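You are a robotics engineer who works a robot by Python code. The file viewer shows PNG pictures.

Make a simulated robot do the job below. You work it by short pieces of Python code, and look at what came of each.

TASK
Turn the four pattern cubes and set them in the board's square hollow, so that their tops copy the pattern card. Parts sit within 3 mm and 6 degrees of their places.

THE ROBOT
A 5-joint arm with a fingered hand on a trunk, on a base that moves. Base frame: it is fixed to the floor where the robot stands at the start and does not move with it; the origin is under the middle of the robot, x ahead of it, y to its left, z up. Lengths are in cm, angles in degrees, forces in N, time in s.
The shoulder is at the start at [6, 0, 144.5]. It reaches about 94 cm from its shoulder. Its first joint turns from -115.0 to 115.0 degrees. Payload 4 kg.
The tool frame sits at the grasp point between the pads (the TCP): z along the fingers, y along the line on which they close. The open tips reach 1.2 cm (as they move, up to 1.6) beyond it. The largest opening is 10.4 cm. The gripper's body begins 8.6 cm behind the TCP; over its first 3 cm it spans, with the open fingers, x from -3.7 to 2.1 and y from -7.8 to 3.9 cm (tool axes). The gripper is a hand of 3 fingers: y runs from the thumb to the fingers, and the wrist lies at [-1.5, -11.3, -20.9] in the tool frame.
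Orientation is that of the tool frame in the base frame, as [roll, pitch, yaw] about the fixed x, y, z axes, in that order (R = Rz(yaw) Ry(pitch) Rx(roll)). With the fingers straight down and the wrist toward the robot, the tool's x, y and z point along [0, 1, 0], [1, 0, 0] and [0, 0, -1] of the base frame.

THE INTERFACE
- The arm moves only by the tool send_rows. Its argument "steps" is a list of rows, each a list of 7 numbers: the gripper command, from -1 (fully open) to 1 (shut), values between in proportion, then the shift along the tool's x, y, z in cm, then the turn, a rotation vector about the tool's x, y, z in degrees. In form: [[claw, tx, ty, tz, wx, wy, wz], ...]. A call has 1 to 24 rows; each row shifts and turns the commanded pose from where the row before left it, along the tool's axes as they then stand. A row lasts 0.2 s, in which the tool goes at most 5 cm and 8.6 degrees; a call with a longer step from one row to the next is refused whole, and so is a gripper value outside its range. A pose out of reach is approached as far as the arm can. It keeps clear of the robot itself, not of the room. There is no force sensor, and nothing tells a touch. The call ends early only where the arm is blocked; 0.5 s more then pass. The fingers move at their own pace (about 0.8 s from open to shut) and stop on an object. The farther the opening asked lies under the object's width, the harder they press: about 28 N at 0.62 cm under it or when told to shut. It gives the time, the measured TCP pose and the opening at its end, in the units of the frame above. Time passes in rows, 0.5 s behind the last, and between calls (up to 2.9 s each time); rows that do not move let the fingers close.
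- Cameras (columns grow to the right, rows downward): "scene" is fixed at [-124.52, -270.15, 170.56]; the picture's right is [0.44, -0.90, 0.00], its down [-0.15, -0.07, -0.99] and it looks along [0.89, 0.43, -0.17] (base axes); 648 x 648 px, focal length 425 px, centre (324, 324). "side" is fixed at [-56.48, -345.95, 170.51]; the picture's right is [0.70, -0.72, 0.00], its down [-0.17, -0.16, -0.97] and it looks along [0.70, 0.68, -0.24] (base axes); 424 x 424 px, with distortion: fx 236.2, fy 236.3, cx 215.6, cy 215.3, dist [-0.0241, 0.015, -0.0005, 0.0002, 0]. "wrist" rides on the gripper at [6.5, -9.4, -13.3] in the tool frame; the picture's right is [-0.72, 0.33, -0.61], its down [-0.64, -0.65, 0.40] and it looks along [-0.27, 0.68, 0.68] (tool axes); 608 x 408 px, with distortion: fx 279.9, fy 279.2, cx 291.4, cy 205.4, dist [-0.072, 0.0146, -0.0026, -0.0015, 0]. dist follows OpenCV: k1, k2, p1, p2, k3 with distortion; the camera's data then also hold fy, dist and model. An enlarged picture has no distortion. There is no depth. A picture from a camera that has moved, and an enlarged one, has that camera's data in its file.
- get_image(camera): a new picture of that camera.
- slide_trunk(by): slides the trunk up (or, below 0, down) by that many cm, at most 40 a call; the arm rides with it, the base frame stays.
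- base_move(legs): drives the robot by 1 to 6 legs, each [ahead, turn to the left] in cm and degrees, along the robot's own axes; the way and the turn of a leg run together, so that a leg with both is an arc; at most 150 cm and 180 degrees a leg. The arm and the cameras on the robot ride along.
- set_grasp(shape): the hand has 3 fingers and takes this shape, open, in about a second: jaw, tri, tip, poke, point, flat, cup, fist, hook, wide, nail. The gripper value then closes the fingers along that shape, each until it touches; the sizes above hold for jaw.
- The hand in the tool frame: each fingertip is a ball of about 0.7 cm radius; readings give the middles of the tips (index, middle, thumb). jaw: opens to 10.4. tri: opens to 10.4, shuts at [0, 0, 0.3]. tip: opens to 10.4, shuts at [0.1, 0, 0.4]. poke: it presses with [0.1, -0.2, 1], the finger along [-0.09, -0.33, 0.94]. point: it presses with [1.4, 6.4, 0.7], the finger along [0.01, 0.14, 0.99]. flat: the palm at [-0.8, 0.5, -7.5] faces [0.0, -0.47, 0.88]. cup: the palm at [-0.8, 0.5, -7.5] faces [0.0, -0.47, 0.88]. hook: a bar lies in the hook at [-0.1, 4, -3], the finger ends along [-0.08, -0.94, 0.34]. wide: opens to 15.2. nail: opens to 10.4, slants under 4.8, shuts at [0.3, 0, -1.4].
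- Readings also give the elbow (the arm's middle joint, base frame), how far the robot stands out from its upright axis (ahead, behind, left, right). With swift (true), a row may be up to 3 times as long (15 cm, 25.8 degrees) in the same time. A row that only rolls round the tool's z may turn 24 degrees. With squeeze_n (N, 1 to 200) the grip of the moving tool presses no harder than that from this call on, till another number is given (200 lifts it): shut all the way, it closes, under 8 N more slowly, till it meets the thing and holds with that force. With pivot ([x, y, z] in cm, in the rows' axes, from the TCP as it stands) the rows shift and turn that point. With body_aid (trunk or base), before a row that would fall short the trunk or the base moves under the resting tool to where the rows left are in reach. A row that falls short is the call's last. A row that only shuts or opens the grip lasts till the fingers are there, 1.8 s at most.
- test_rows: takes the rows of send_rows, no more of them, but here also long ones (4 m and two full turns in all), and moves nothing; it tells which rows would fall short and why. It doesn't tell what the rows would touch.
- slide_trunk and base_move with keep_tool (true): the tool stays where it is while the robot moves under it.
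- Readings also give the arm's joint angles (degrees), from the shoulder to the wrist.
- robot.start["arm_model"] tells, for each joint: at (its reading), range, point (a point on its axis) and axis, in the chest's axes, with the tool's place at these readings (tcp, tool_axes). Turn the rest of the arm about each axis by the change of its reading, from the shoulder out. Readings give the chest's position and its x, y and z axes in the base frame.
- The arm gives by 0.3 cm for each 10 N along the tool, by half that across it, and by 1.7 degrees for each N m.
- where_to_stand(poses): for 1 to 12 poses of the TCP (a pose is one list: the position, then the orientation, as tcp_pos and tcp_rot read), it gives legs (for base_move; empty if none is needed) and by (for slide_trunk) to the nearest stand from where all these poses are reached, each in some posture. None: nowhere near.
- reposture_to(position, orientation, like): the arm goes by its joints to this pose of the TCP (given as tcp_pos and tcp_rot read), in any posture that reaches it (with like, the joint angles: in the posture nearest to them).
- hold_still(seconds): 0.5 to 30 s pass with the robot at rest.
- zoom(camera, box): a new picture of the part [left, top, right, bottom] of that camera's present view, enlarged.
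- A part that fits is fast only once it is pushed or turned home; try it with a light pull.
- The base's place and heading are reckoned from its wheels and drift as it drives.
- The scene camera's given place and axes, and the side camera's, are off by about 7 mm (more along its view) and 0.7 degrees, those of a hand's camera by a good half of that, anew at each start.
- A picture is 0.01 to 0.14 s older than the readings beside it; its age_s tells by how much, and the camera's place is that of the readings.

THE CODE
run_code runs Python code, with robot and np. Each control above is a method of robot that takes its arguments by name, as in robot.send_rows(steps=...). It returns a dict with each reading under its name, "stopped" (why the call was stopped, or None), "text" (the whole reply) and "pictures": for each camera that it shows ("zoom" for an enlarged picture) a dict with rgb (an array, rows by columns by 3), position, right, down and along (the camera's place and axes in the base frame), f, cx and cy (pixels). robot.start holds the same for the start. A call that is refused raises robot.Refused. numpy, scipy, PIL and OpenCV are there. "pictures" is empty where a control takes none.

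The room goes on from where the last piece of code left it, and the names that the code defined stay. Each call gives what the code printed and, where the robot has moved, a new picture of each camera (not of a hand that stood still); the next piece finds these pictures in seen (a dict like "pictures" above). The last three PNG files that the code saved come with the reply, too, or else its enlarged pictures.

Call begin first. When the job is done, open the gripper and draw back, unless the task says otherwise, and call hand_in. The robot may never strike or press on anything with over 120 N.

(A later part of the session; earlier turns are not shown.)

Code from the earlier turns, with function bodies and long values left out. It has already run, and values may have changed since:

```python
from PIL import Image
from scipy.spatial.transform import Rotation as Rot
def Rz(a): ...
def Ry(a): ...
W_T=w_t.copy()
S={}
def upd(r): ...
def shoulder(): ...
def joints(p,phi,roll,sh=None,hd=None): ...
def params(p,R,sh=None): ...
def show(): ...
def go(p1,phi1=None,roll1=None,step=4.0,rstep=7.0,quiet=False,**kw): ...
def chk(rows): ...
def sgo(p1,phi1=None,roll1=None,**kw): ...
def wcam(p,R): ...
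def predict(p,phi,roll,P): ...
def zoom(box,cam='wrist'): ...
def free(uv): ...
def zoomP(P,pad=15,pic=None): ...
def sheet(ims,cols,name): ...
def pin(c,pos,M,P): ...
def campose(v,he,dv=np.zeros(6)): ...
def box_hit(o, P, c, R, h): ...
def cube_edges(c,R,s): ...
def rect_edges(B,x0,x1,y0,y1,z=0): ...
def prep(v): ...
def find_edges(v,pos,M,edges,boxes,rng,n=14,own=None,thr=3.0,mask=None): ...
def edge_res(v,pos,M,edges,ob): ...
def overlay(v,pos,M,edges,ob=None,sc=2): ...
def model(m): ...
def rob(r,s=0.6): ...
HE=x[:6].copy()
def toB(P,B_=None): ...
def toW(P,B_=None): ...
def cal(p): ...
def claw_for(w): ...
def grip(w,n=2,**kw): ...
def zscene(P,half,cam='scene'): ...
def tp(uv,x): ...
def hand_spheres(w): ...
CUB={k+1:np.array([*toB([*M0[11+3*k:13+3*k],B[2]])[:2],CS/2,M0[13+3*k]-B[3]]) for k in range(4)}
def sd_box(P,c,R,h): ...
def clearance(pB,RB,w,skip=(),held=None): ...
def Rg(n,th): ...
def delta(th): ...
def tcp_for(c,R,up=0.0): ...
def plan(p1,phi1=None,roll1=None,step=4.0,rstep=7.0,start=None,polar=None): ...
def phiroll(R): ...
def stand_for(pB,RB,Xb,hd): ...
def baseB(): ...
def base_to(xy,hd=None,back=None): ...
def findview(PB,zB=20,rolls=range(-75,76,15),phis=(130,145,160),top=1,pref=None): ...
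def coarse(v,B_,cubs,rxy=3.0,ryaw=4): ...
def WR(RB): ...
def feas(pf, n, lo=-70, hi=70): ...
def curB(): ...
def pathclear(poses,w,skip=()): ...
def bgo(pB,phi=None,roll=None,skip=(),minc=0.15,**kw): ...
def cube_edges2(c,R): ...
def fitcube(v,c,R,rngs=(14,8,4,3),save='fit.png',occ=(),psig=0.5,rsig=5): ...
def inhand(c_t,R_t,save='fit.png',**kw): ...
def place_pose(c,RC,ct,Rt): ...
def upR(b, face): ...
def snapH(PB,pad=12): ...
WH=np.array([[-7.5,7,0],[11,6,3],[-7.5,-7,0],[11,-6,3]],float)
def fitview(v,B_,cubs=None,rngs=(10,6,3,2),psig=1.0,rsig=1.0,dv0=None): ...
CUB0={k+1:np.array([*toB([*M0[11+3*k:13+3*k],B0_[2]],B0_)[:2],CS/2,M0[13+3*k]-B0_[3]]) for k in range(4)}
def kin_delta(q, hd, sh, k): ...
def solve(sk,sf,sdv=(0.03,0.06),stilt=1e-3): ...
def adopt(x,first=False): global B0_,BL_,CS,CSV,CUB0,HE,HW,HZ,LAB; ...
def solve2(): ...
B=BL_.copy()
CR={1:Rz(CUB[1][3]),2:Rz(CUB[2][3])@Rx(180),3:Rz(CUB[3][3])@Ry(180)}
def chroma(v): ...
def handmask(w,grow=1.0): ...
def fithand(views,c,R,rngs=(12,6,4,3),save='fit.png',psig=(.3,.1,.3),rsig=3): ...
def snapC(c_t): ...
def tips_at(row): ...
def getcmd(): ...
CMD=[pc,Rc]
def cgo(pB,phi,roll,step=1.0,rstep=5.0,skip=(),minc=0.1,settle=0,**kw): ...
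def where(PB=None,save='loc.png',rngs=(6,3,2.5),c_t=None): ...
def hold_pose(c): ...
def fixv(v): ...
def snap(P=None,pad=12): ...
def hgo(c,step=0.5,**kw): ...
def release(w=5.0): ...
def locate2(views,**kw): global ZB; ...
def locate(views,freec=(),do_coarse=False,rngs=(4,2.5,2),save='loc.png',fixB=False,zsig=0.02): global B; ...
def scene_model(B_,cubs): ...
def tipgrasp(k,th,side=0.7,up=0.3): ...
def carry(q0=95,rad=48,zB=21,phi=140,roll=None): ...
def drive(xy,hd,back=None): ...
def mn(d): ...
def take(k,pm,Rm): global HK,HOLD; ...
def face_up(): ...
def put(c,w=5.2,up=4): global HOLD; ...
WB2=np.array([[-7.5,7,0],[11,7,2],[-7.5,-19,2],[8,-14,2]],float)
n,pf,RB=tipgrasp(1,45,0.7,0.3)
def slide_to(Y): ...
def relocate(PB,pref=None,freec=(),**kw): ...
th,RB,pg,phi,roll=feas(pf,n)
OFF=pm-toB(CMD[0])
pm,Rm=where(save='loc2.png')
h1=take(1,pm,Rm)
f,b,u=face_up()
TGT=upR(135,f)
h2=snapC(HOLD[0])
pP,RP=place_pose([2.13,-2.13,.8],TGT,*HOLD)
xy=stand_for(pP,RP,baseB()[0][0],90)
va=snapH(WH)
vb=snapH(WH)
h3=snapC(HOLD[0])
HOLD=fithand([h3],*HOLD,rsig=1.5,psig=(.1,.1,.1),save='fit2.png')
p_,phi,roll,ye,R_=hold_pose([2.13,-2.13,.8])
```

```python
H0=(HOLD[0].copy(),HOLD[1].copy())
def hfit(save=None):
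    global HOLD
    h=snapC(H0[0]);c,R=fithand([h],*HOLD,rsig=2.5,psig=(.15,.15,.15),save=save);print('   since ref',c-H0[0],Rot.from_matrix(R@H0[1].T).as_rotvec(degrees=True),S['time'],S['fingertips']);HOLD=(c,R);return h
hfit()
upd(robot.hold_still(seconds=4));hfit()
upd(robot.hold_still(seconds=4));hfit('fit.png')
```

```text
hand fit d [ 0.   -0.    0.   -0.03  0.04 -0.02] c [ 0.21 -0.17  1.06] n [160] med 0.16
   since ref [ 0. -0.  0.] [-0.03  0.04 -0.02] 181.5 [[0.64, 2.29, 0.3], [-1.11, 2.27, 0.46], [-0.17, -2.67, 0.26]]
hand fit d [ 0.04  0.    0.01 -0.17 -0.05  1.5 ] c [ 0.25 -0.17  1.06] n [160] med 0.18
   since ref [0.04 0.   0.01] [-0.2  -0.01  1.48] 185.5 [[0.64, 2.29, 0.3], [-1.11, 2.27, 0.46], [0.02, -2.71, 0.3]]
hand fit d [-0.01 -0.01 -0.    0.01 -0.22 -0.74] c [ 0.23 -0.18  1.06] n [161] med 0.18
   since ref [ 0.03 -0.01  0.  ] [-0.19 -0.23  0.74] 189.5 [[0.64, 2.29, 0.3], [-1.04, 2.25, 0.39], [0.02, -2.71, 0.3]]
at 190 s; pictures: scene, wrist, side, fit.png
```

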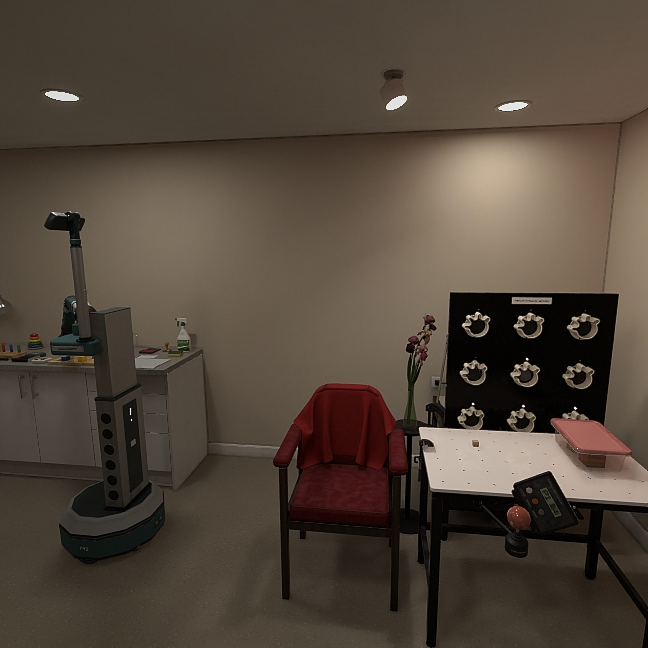

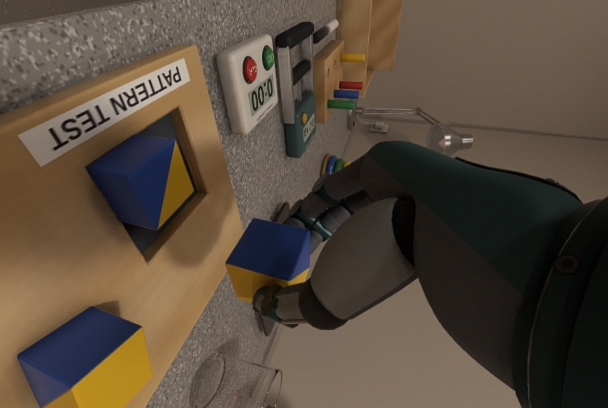

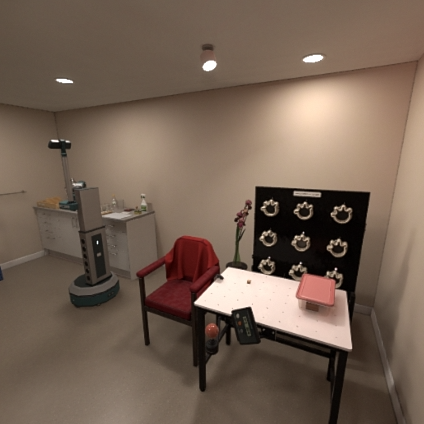

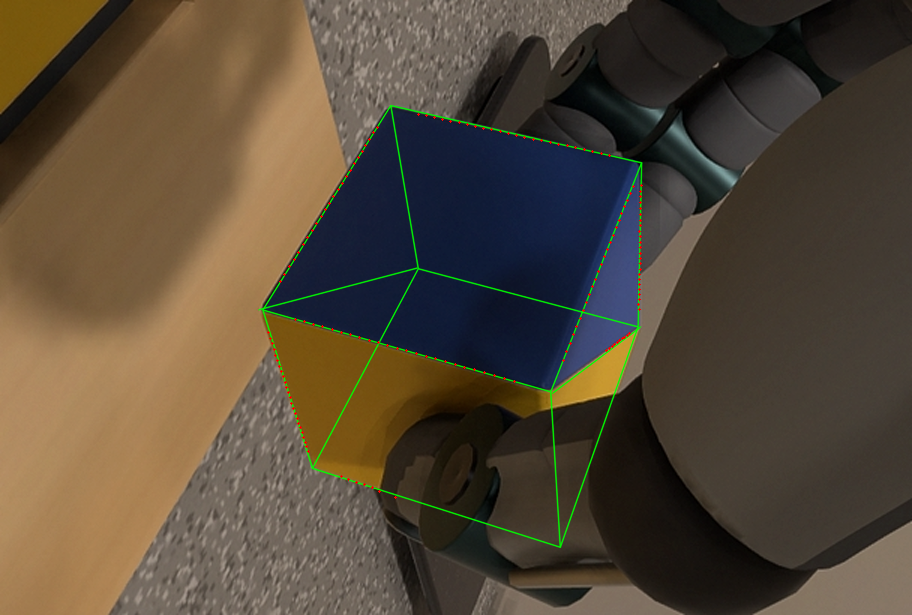

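```python
def fixyaw(c):
    pP,RP=place_pose(c,TGT,*HOLD);cb,h=baseB();az=phiroll(RP)[0];w=pP+RP@W_T;s=toB(shoulder())
    u=np.array([np.cos(np.radians(h)),np.sin(np.radians(h))]);a=np.array([np.cos(np.radians(az)),np.sin(np.radians(az))])
    D=np.linalg.solve(np.array([u,a]).T,(w-s)[:2])[0];return float(D)
D=fixyaw([2.1,-2.1,.8]);print(D)
r=upd(robot.base_move(legs=[[D,0]]));CMD[:]=getcmd();print(r['stopped'],baseB())
p_,phi,roll,ye,R_=hold_pose([2.13,-2.13,.8])
cgo(np.array([3,-2,10.]),phi,roll,step=2)
vb=snapH(WH);locate([vb],do_coarse=True,save=None);hfit()
p_,phi,roll,ye,R_=hold_pose([2.13,-2.13,.8]);print('yaw err',ye)
OFF=np.zeros(3);hgo([2.4,-1.8,5.6],step=1.5)
WS=np.array([[-7.5,6.5,0],[4.5,4.5,3],[-7.5,-6.5,0],[4.5,-4.5,3],[4.5,-4.5,0]],float)
hfit();pm,Rm=where(WS)
```

```text
4.532770537388068
None (array([-54.19, -62.24]), np.float64(90.07225026878416))
at [ 3.06 -2.    9.93] err [ 0.06 -0.   -0.07] rot err [0.17 0.04 0.03] w 3.36 clear {}
coarse 7.3 [-0.12 -0.12  0.    0.  ]
B [61.39 25.38 93.09 15.98] dB [-0.1  -0.07 -0.02  0.07] n [224] med 0.16 {}
hand fit d [ 0.   -0.01 -0.01  0.2   0.    0.02] c [ 0.24 -0.2   1.05] n [161] med 0.2
   since ref [ 0.03 -0.02 -0.01] [ 0.01 -0.23  0.77] 192.1 [[0.64, 2.29, 0.3], [-1.04, 2.25, 0.39], [0.02, -2.71, 0.3]]
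yaw err -0.30712478412816613
at [ 1.78 -1.75  6.44] err [-0.   -0.14 -0.04] rot err [ 0.01 -0.15  0.08] w 3.36 clear {'c4': 2.83}
hand fit d [-0.    0.02  0.02 -0.29  0.16 -0.04] c [ 0.24 -0.17  1.06] n [160] med 0.23
   since ref [ 0.03 -0.    0.01] [-0.28 -0.06  0.73] 193.2 [[0.64, 2.29, 0.3], [-1.04, 2.25, 0.39], [0.02, -2.71, 0.3]]
cube at [ 2.21 -1.99  5.43] rot off [0.13 0.07 0.06] dv [-0.11 -0.02 -0.07 -0.1   0.    0.08] 158 0.13 tool [ 1.57 -1.82  6.31] minus cmd [-0.21 -0.21 -0.17]
at 193 s; pictures: scene, wrist, side, loc.png
```

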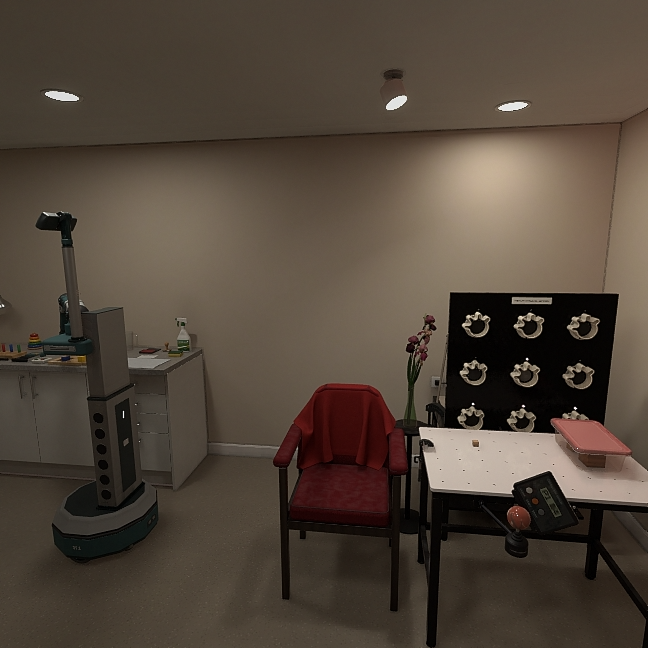

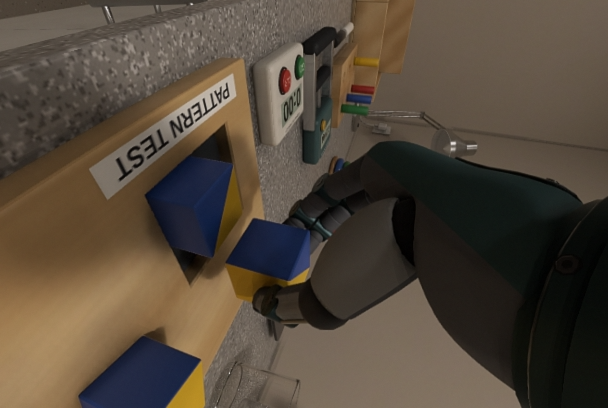

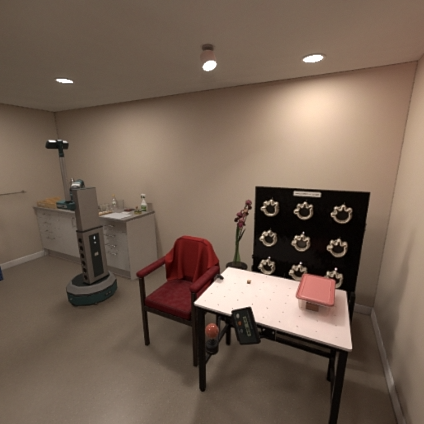

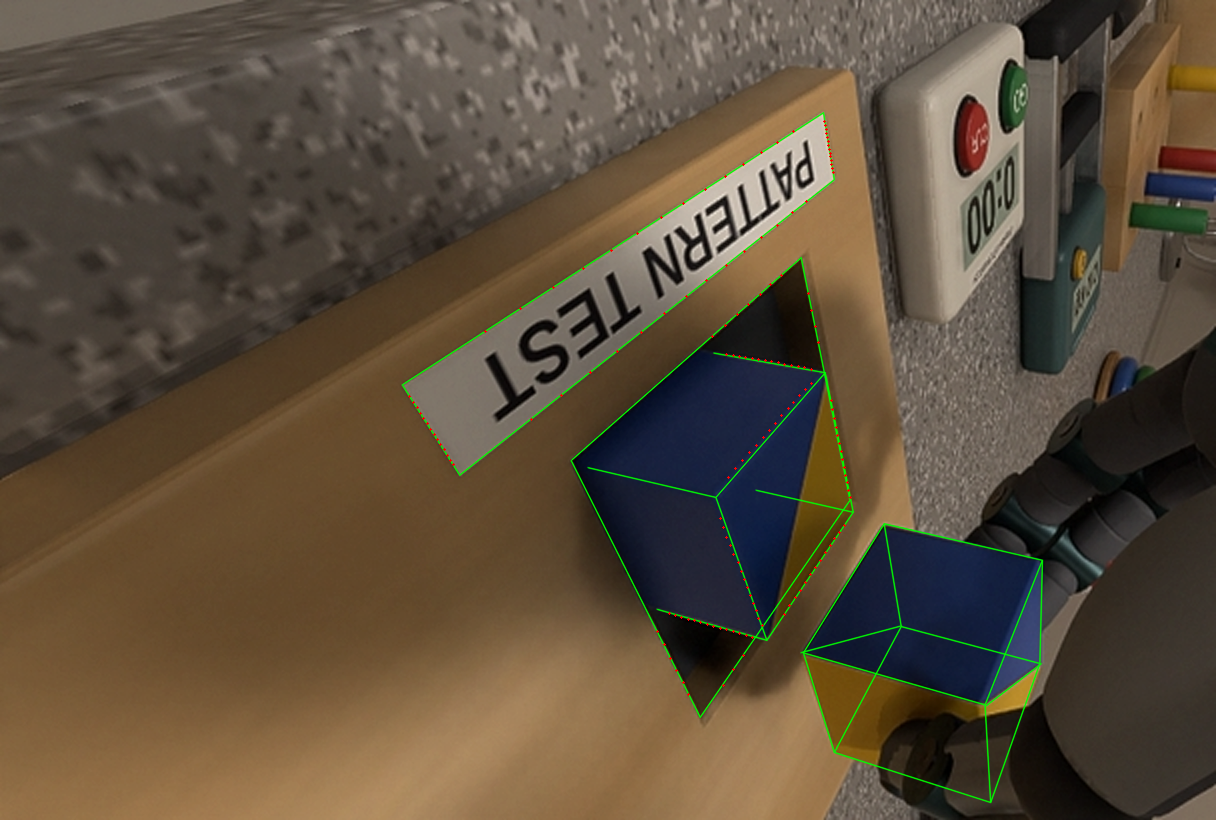

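```python
OFF=pm-toB(CMD[0]);hgo([2.32,-2.02,2.5],step=0.6)
hfit('fit.png');pm,Rm=where(WS)
```

```text
at [ 1.88 -1.62  3.52] err [-0.01  0.02 -0.03] rot err [-0.06  0.34  0.14] w 3.43 clear {'c4': 1.04, 'board': 2.12}
hand fit d [-0.02  0.04  0.03 -0.41 -1.08  0.28] c [ 0.21 -0.14  1.1 ] n [133] med 0.25
   since ref [0.01 0.03 0.04] [-0.69 -1.14  1.  ] 194.7 [[0.64, 2.29, 0.3], [-1.01, 2.19, 0.44], [0.02, -2.71, 0.3]]
cube at [ 2.38 -1.92  2.48] rot off [ 0.59 -0.88  0.07] dv [-0.02  0.03 -0.15 -0.02  0.06  0.07] 153 0.12 tool [ 1.71 -1.79  3.37] minus cmd [-0.18 -0.15 -0.18]
at 195 s; pictures: scene, wrist, side, fit.png, loc.png
```

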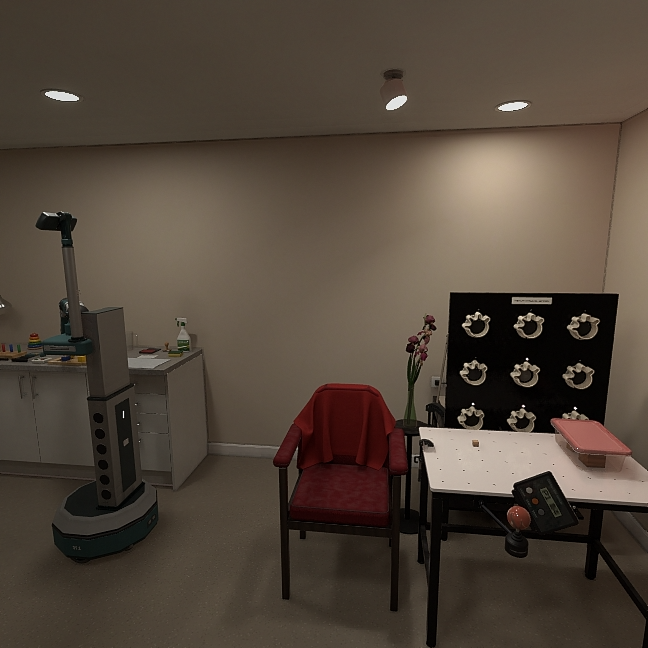

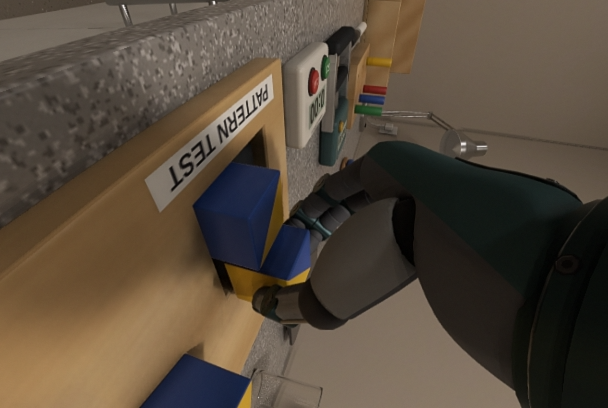

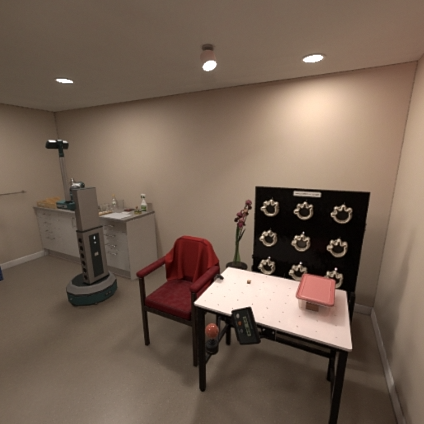

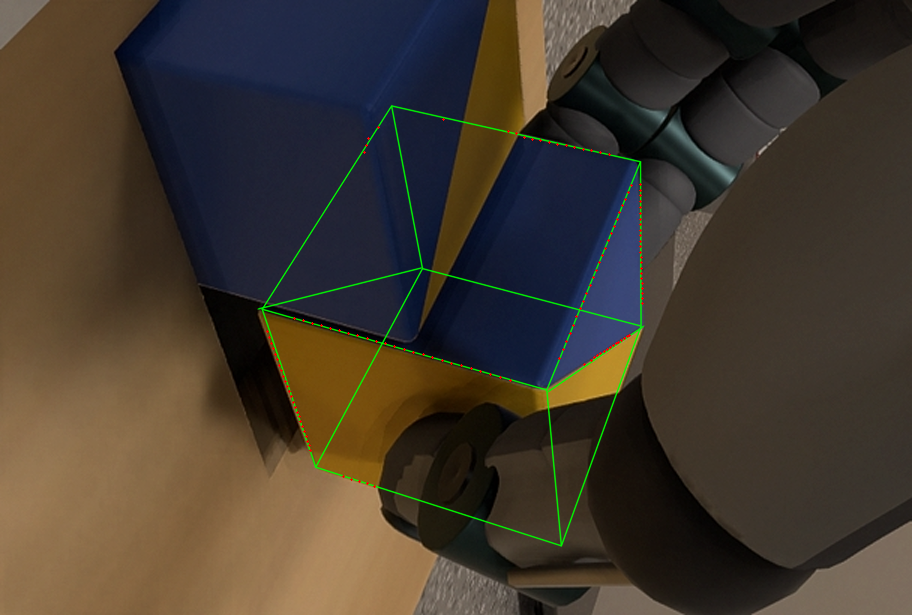

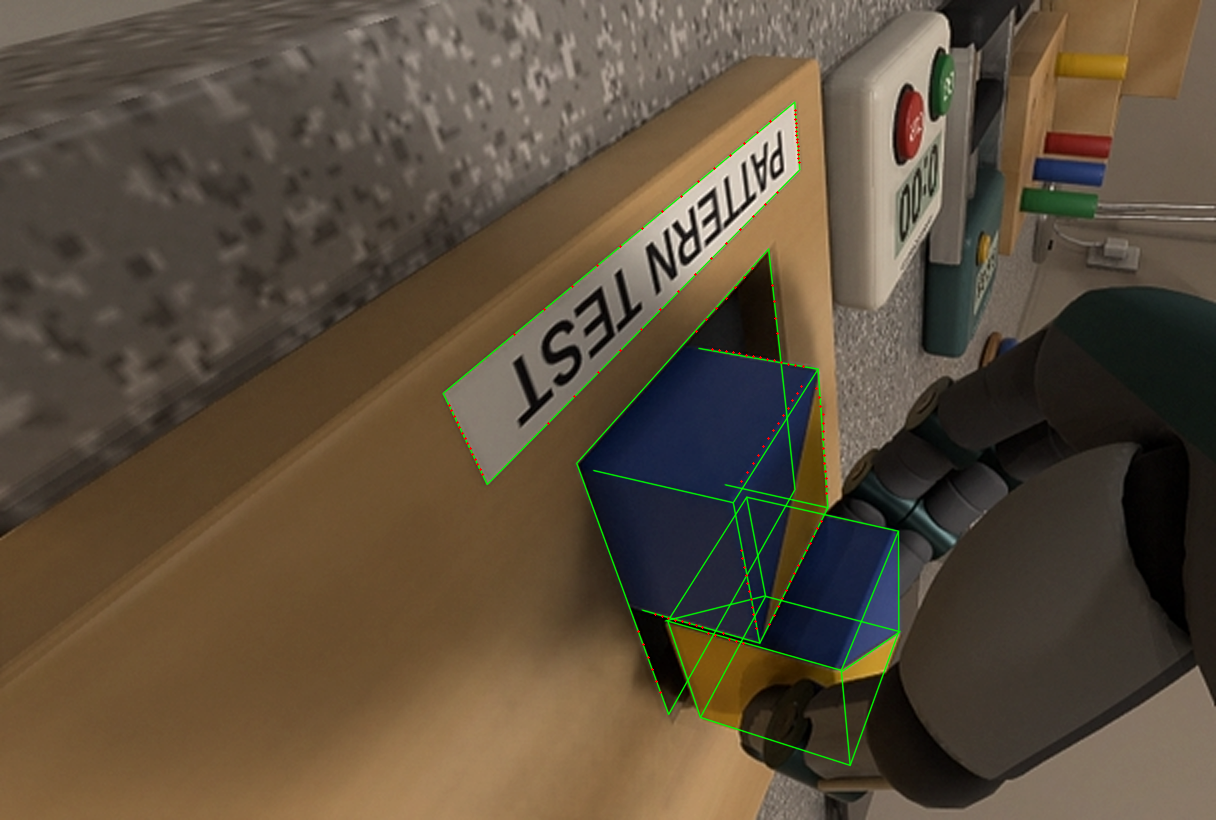

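```python
HOLD=(np.array([0.23,-0.16,1.07]),Rot.from_rotvec([-.4,-.4,.8],degrees=True).as_matrix()@H0[1])
OFF=pm-toB(CMD[0]);hgo([2.04,-2.02,2.35],step=0.2,minc=-0.1);pm,Rm=where(WS,save=None)
OFF=pm-toB(CMD[0]);c=pm+Rm@HOLD[0]
if abs(c[0]-2.04)<0.09 and c[1]>-2.14:
    hgo([2.04,-2.03,1.5],step=0.2,minc=-0.1);pm,Rm=where(WS);h=snapC(HOLD[0]);Image.fromarray(h['zoom']['rgb']).save('z.png')
```

```text
at [ 1.57 -1.52  3.28] err [-0.01  0.19 -0.14] rot err [-0.35  0.19  0.01] w 3.43 clear {'board': 1.99, 'c4': 0.79}
cube at [ 2.11 -1.96  2.36] rot off [ 0.35 -0.17  0.06] dv [-0.03 -0.18 -0.1  -0.11 -0.02  0.03] 122 0.08 tool [ 1.47 -1.81  3.25] minus cmd [-0.12 -0.1  -0.17]
at [ 1.5  -1.74  2.66] err [-0.02  0.04  0.1 ] rot err [-0.35  0.14  0.1 ] w 3.43 clear {'board': 1.13, 'c4': 0.23, 'counter': 2.93}
cube at [ 2.04 -2.    1.45] rot off [0.48 0.04 0.05] dv [-0.   -0.01 -0.07  0.13  0.19 -0.  ] 111 0.28 tool [ 1.4  -1.85  2.33] minus cmd [-0.12 -0.08 -0.23]
at 197 s; pictures: scene, wrist, side, loc.png, z.png
```

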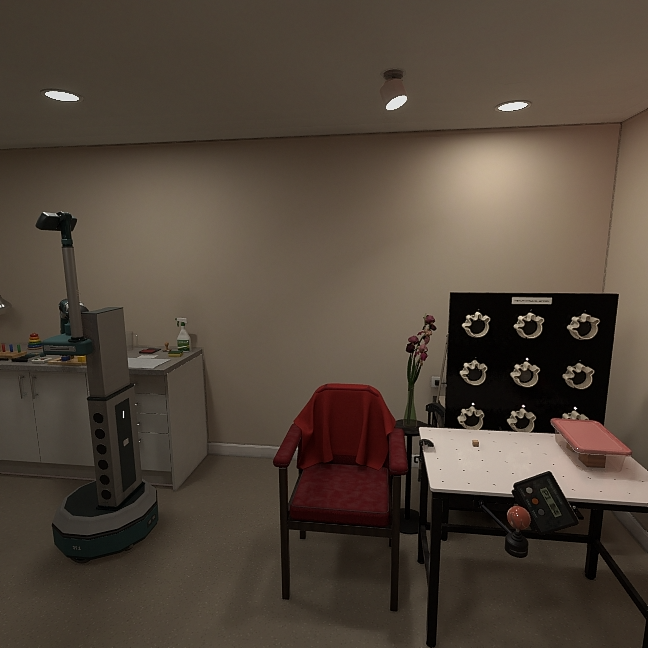

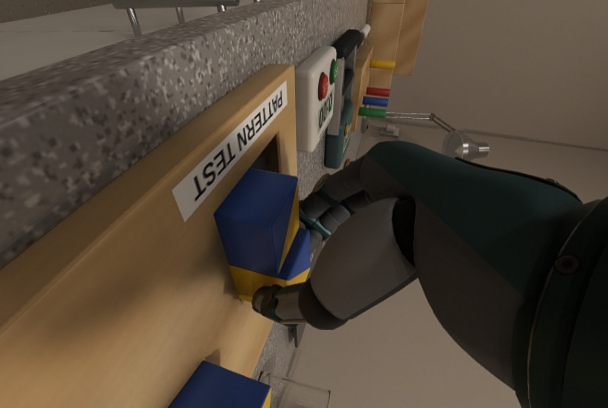

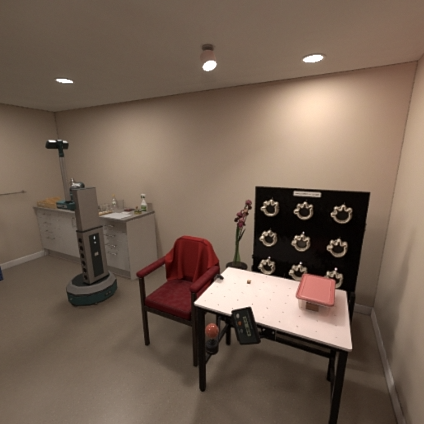

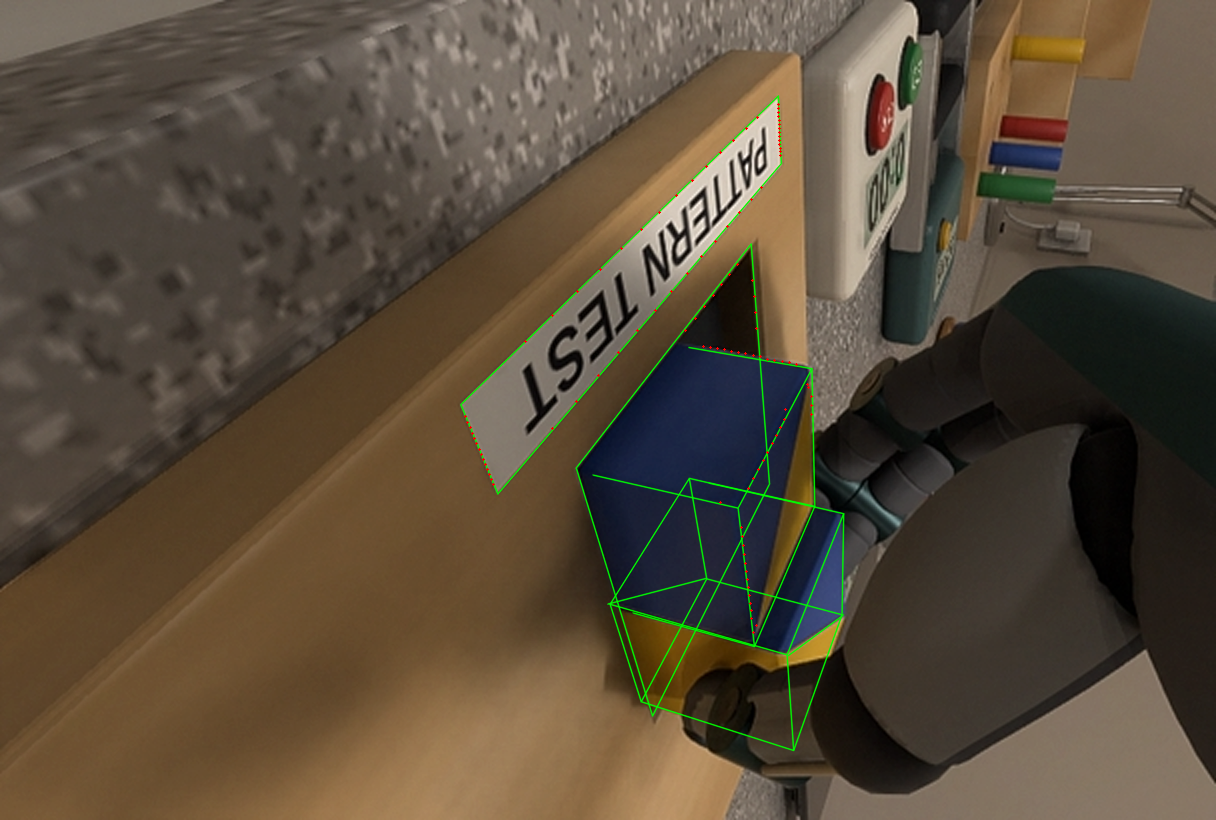

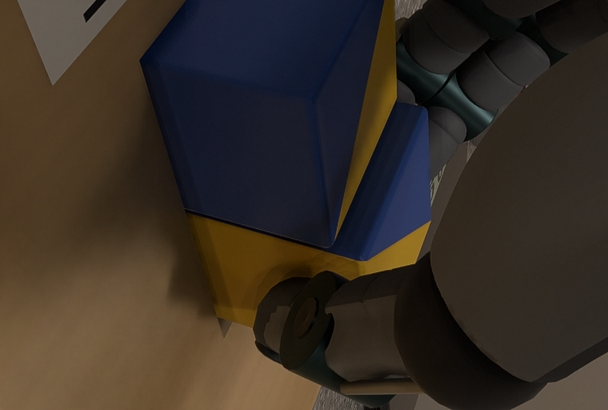

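```python
OFF=np.array([-0.12,-0.09,-0.2]);hgo([2.05,-2.15,0.88],step=0.2,minc=-0.1);pm,Rm=where(WS,save=None)
pc_,phi,roll=put([2.05,-2.13,0.8],w=5.0);CUB[1][3]=0;CR[1]=TGT.copy()
cgo(pc_+[0,0,17],phi,roll,step=3)
vp=findview(WS,zB=17,pref=-30);print(toB(vp[0]),vp[1:])
cgo(toB(vp[0]),*vp[1:],step=4,rstep=7)
va=snapH(WS,15);locate([va],freec=(1,4),rngs=(6,3,2))
```

```text
at [ 1.46 -1.72  1.91] err [-0.07  0.19 -0.06] rot err [-0.35  0.17  0.06] w 3.47 clear {'board': 0.54, 'counter': 2.34, 'c4': 0.08}
cube at [ 2.09 -2.07  0.78] rot off [0.43 0.01 0.06] dv [-0.09  0.   -0.14  0.15  0.17 -0.01] 94 0.29 tool [ 1.45 -1.91  1.67] minus cmd [-0.08 -0.01 -0.3 ]
released 4.94 None
at [ 1.54 -1.9   5.87] err [ 0.01 -0.   -0.1 ] rot err [-0.35  0.07  0.21] w 4.95 clear {'board': 1.2, 'counter': 3.0, 'c3': 2.6, 'c4': 0.8, 'c1': 0.32}
at [ 1.44 -1.98 18.85] err [-0.09 -0.08 -0.12] rot err [-0.35  0.08  0.2 ] w 4.95 clear {}
[ 3.7 -0.9 17. ] (145, -75)
at [ 3.58 -1.13 16.8 ] err [-0.12 -0.23 -0.2 ] rot err [ 0.13 -0.16  0.2 ] w 4.95 clear {}
B [61.27 25.51 93.1  15.93] dB [-0.12  0.14  0.01 -0.05] n [236] med 0.1 {1: array([ 1.94, -2.15,  0.8 ,  0.47]), 4: array([-2.15, -2.15,  0.8 , -0.38])}
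at 204 s; pictures: scene, wrist, side, loc.png
```

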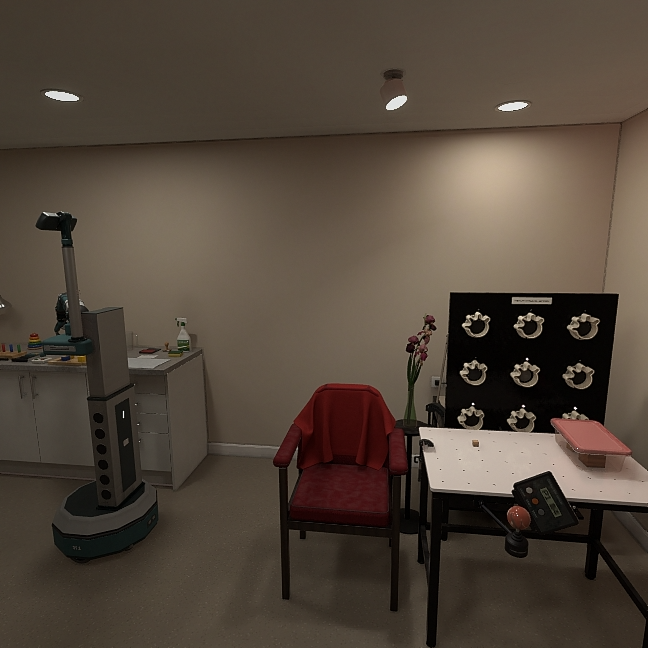

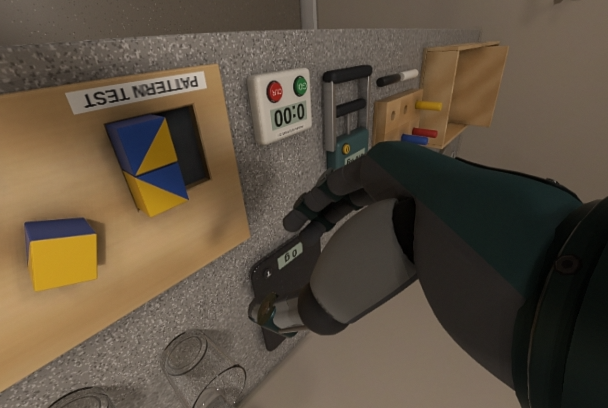

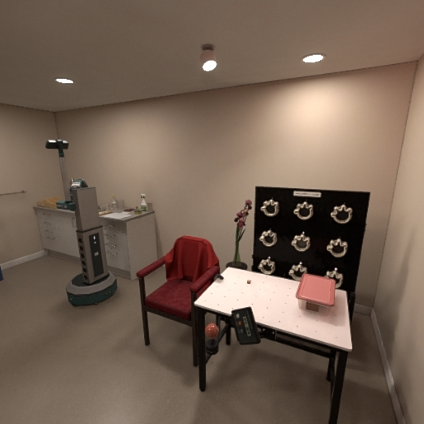

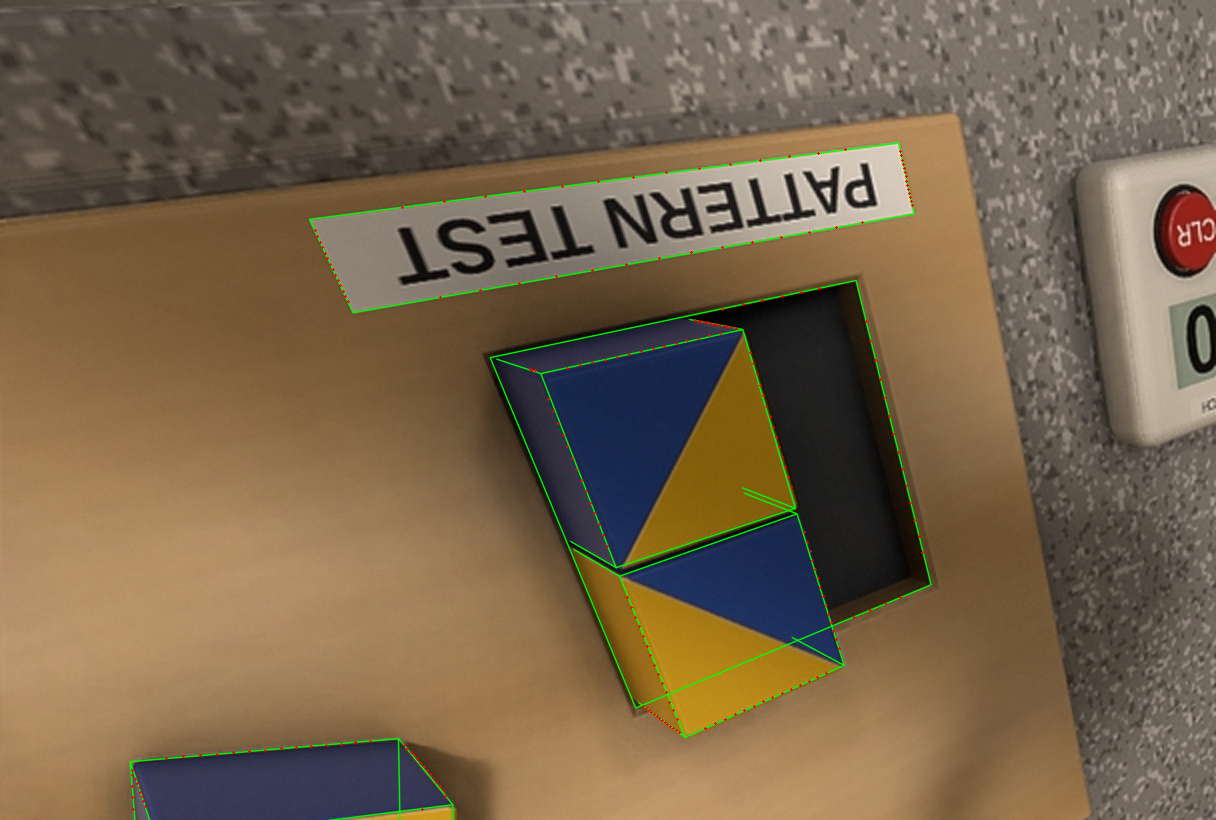

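```python
n,pf,RB=tipgrasp(3,44,0.78,0.3);xy=stand_for(pf(RB),RB,baseB()[0][0],90);print(xy,baseB(),clearance(pf(RB),RB,5.4))
cgo(np.array([-3,-22,23.]),145,0,step=4,rstep=7)
slide_to(xy[1])
relocate(WB2,30)
grip(5.5)
th,RB,pg,phi,roll=feas(pf,n);print(th,pg,phi,roll,clearance(pg,RB,5.4),joints(toW(pg),phi,roll))
cgo(pg+[0,2,17],phi,roll,step=4,rstep=7)
cgo(pg+[0,0,4],phi,roll,step=2)
WB3=np.array([[-6,-4,0],[4,-4,3],[6,-13,4],[1,-13,0],[4,4,0]],float)
pm,Rm=where(WB3,save='loc2.png');OFF=pm-toB(CMD[0])
```

```text
[-54.01 -44.67] (array([-54.01, -62.26]), np.float64(90.05734381623097)) {'board': 0.92, 'counter': 2.72, 'card': 1.4, 'c3': 0.78, 'c2': 1.17}
at [ -3.13 -21.98  22.87] err [-0.13  0.02 -0.13] rot err [-0.2   0.23  0.08] w 4.95 clear {}
drove 17.6 None (array([-53.96, -45.31]), np.float64(89.90859176770641))
[  5.   -12.75  20.  ] (160, -15)
at [  4.81 -12.63  19.95] err [-0.19  0.12 -0.05] rot err [0.3  0.31 0.  ] w 4.94 clear {}
coarse 12.03 [ 0.24 -0.36  0.    0.  ]
B [61.47 25.14 93.1  15.88] dB [ 0.2  -0.38  0.   -0.05] n [314] med 0.22 {}
grip 5.5 -> 5.35 [[0.6, 3.43, 0.34], [-1.13, 3.51, 0.48], [-0.03, -3.44, 0.36]] None
44.74958462192622 [  3.44 -11.94   2.65] 124.55327354076758 58.737243078729634 {'board': 0.91, 'counter': 2.71, 'card': 1.3, 'c3': 0.78, 'c2': 1.1} [ 68.05  68.78   0.    98.91   0.   -43.13  58.74]
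at [ 3.33 -9.88 19.82] err [-0.1   0.05  0.17] rot err [-0.12  0.44 -0.23] w 5.37 clear {}
at [  3.42 -11.97   6.76] err [-0.02 -0.03  0.11] rot err [ 0.05 -0.16 -0.05] w 5.37 clear {'c3': 1.49}
dv [ 0.07 -0.05  0.24  0.02 -0.09  0.1 ] 101 0.35 tool [  3.42 -12.07   7.03] minus cmd [-0.01 -0.13  0.38]
at 216 s; pictures: scene, wrist, side, loc.png, loc2.png
```

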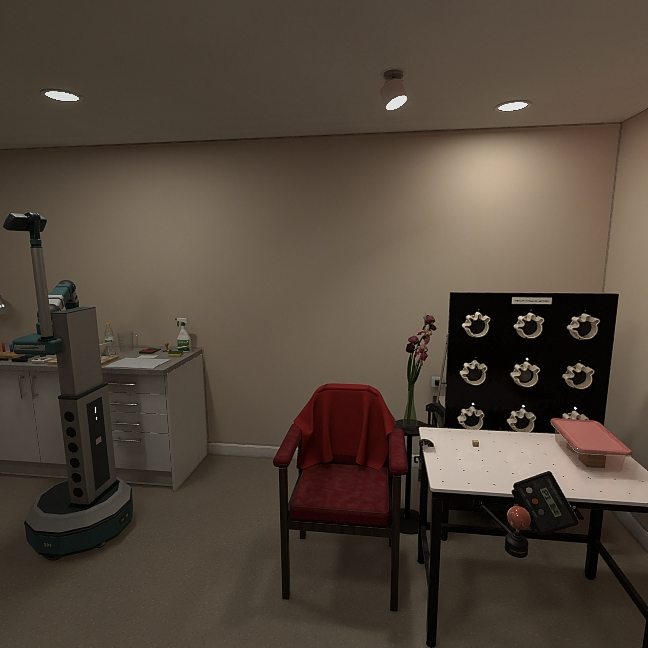

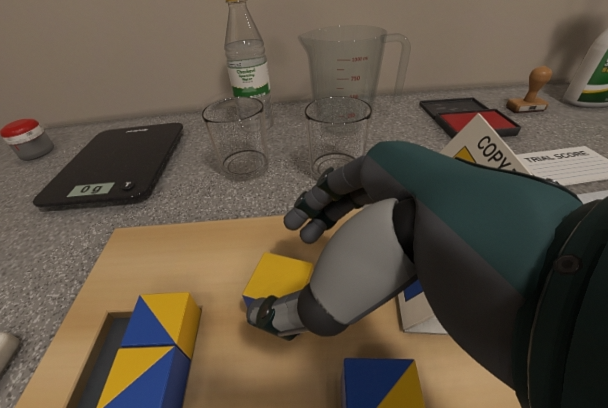

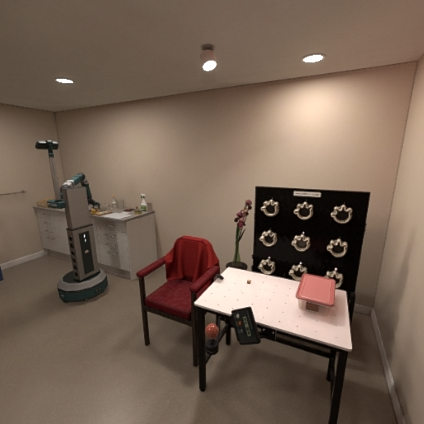

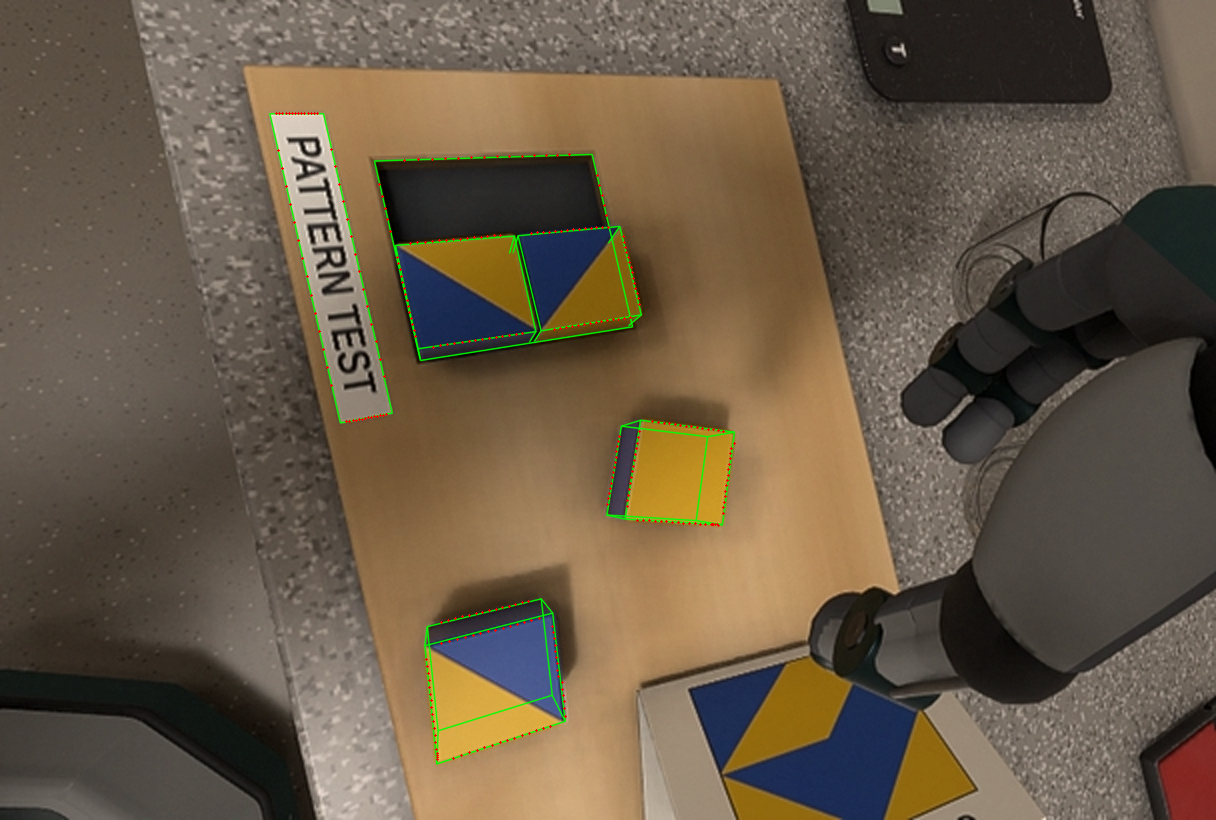

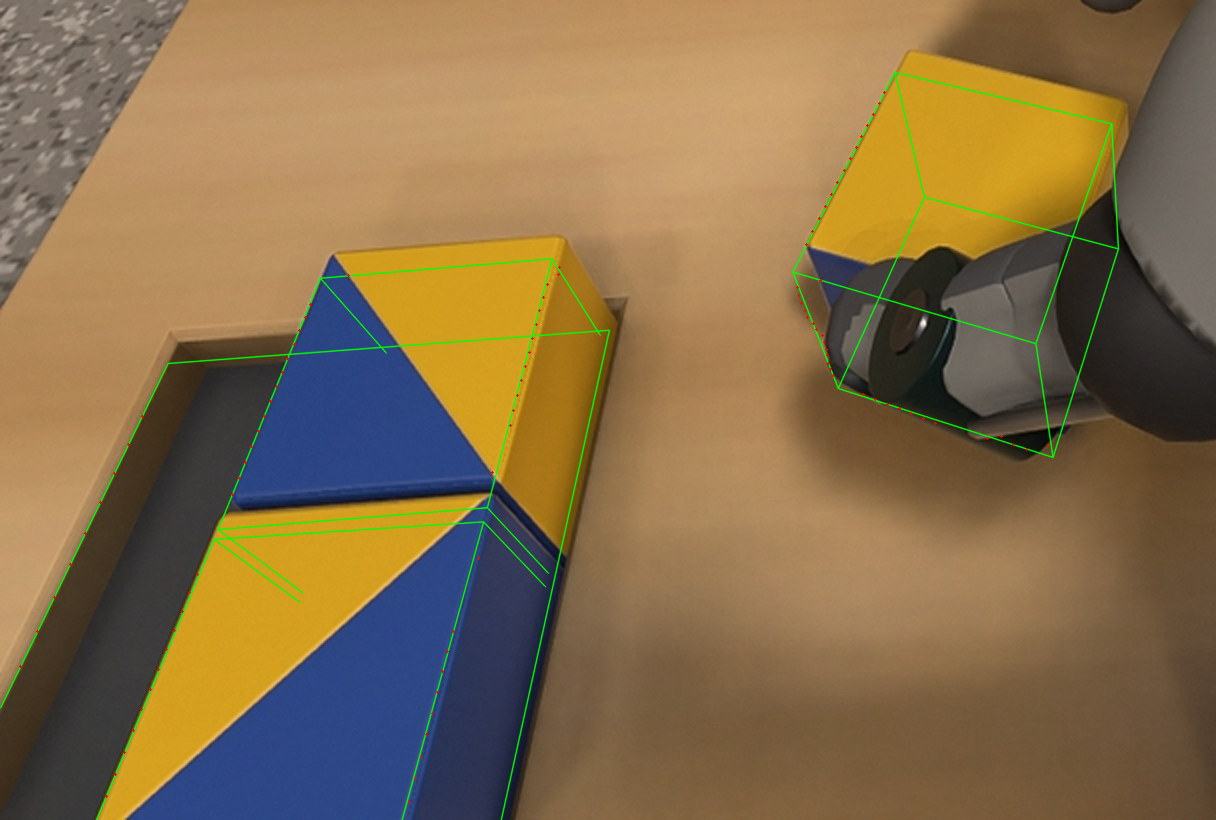

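```python
def where(PB=None,save='loc.png',rngs=(8,4,2.5)):
    v=snapH(WH if PB is None else PB);best=None
    Bc=coarse(v,B,CUB,0.6,0)[1]
    sc=max(1,v['zoom']['f']/np.linalg.norm(v['zoom']['position']-B[:3])/30)
    x,ob,E,md=fitview(v,B,rngs=[r*sc for r in rngs],psig=0.3,rsig=0.15,dv0=np.r_[(B-Bc)[:3],0,0,0])
    p=toB(v['p']+x[:3]);R=Rz(-B[3])@Rot.from_rotvec(x[3:],degrees=True).as_matrix()@v['R']
    pos,M=campose(v,HE,x)
    if HOLD is not None:
        c=p+R@HOLD[0];RC=R@HOLD[1];E=E+cube_edges2(toW(c),WR(RC))
        print('cube at',c,'rot off',Rot.from_matrix(RC@TGT.T).as_rotvec(degrees=True),end=' ')
    print('dv',x,len(ob),round(md,2),'tool',p,'minus cmd',p-toB(CMD[0]))
    if save: Image.fromarray(overlay(v,pos,M,E,ob,2)).save(save)
    return p,R
pm,Rm=where(WB3,save='loc2.png');OFF=pm-toB(CMD[0])
if np.abs(OFF).max()<0.3:
    cgo(pg-OFF,phi,roll,step=0.7)
    pm,Rm=where(WB3);print(pm-pg)
```

```text
dv [-0.2   0.15 -0.11  0.02 -0.03  0.08] 147 0.38 tool [  3.22 -11.81   6.68] minus cmd [-0.21  0.13  0.02]
at [  3.65 -12.13   2.67] err [ 0.   -0.06  0.04] rot err [ 0.17 -0.39  0.25] w 5.37 clear {'c3': 0.52, 'board': 0.89, 'card': 1.2, 'c2': 1.06, 'counter': 2.69}
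dv [-0.2   0.01 -0.03 -0.04  0.07  0.01] 187 0.33 tool [  3.46 -11.9    2.5 ] minus cmd [-0.18  0.16 -0.13]
[ 0.03  0.04 -0.15]
at 218 s; pictures: scene, wrist, side, loc2.png, loc.png
```

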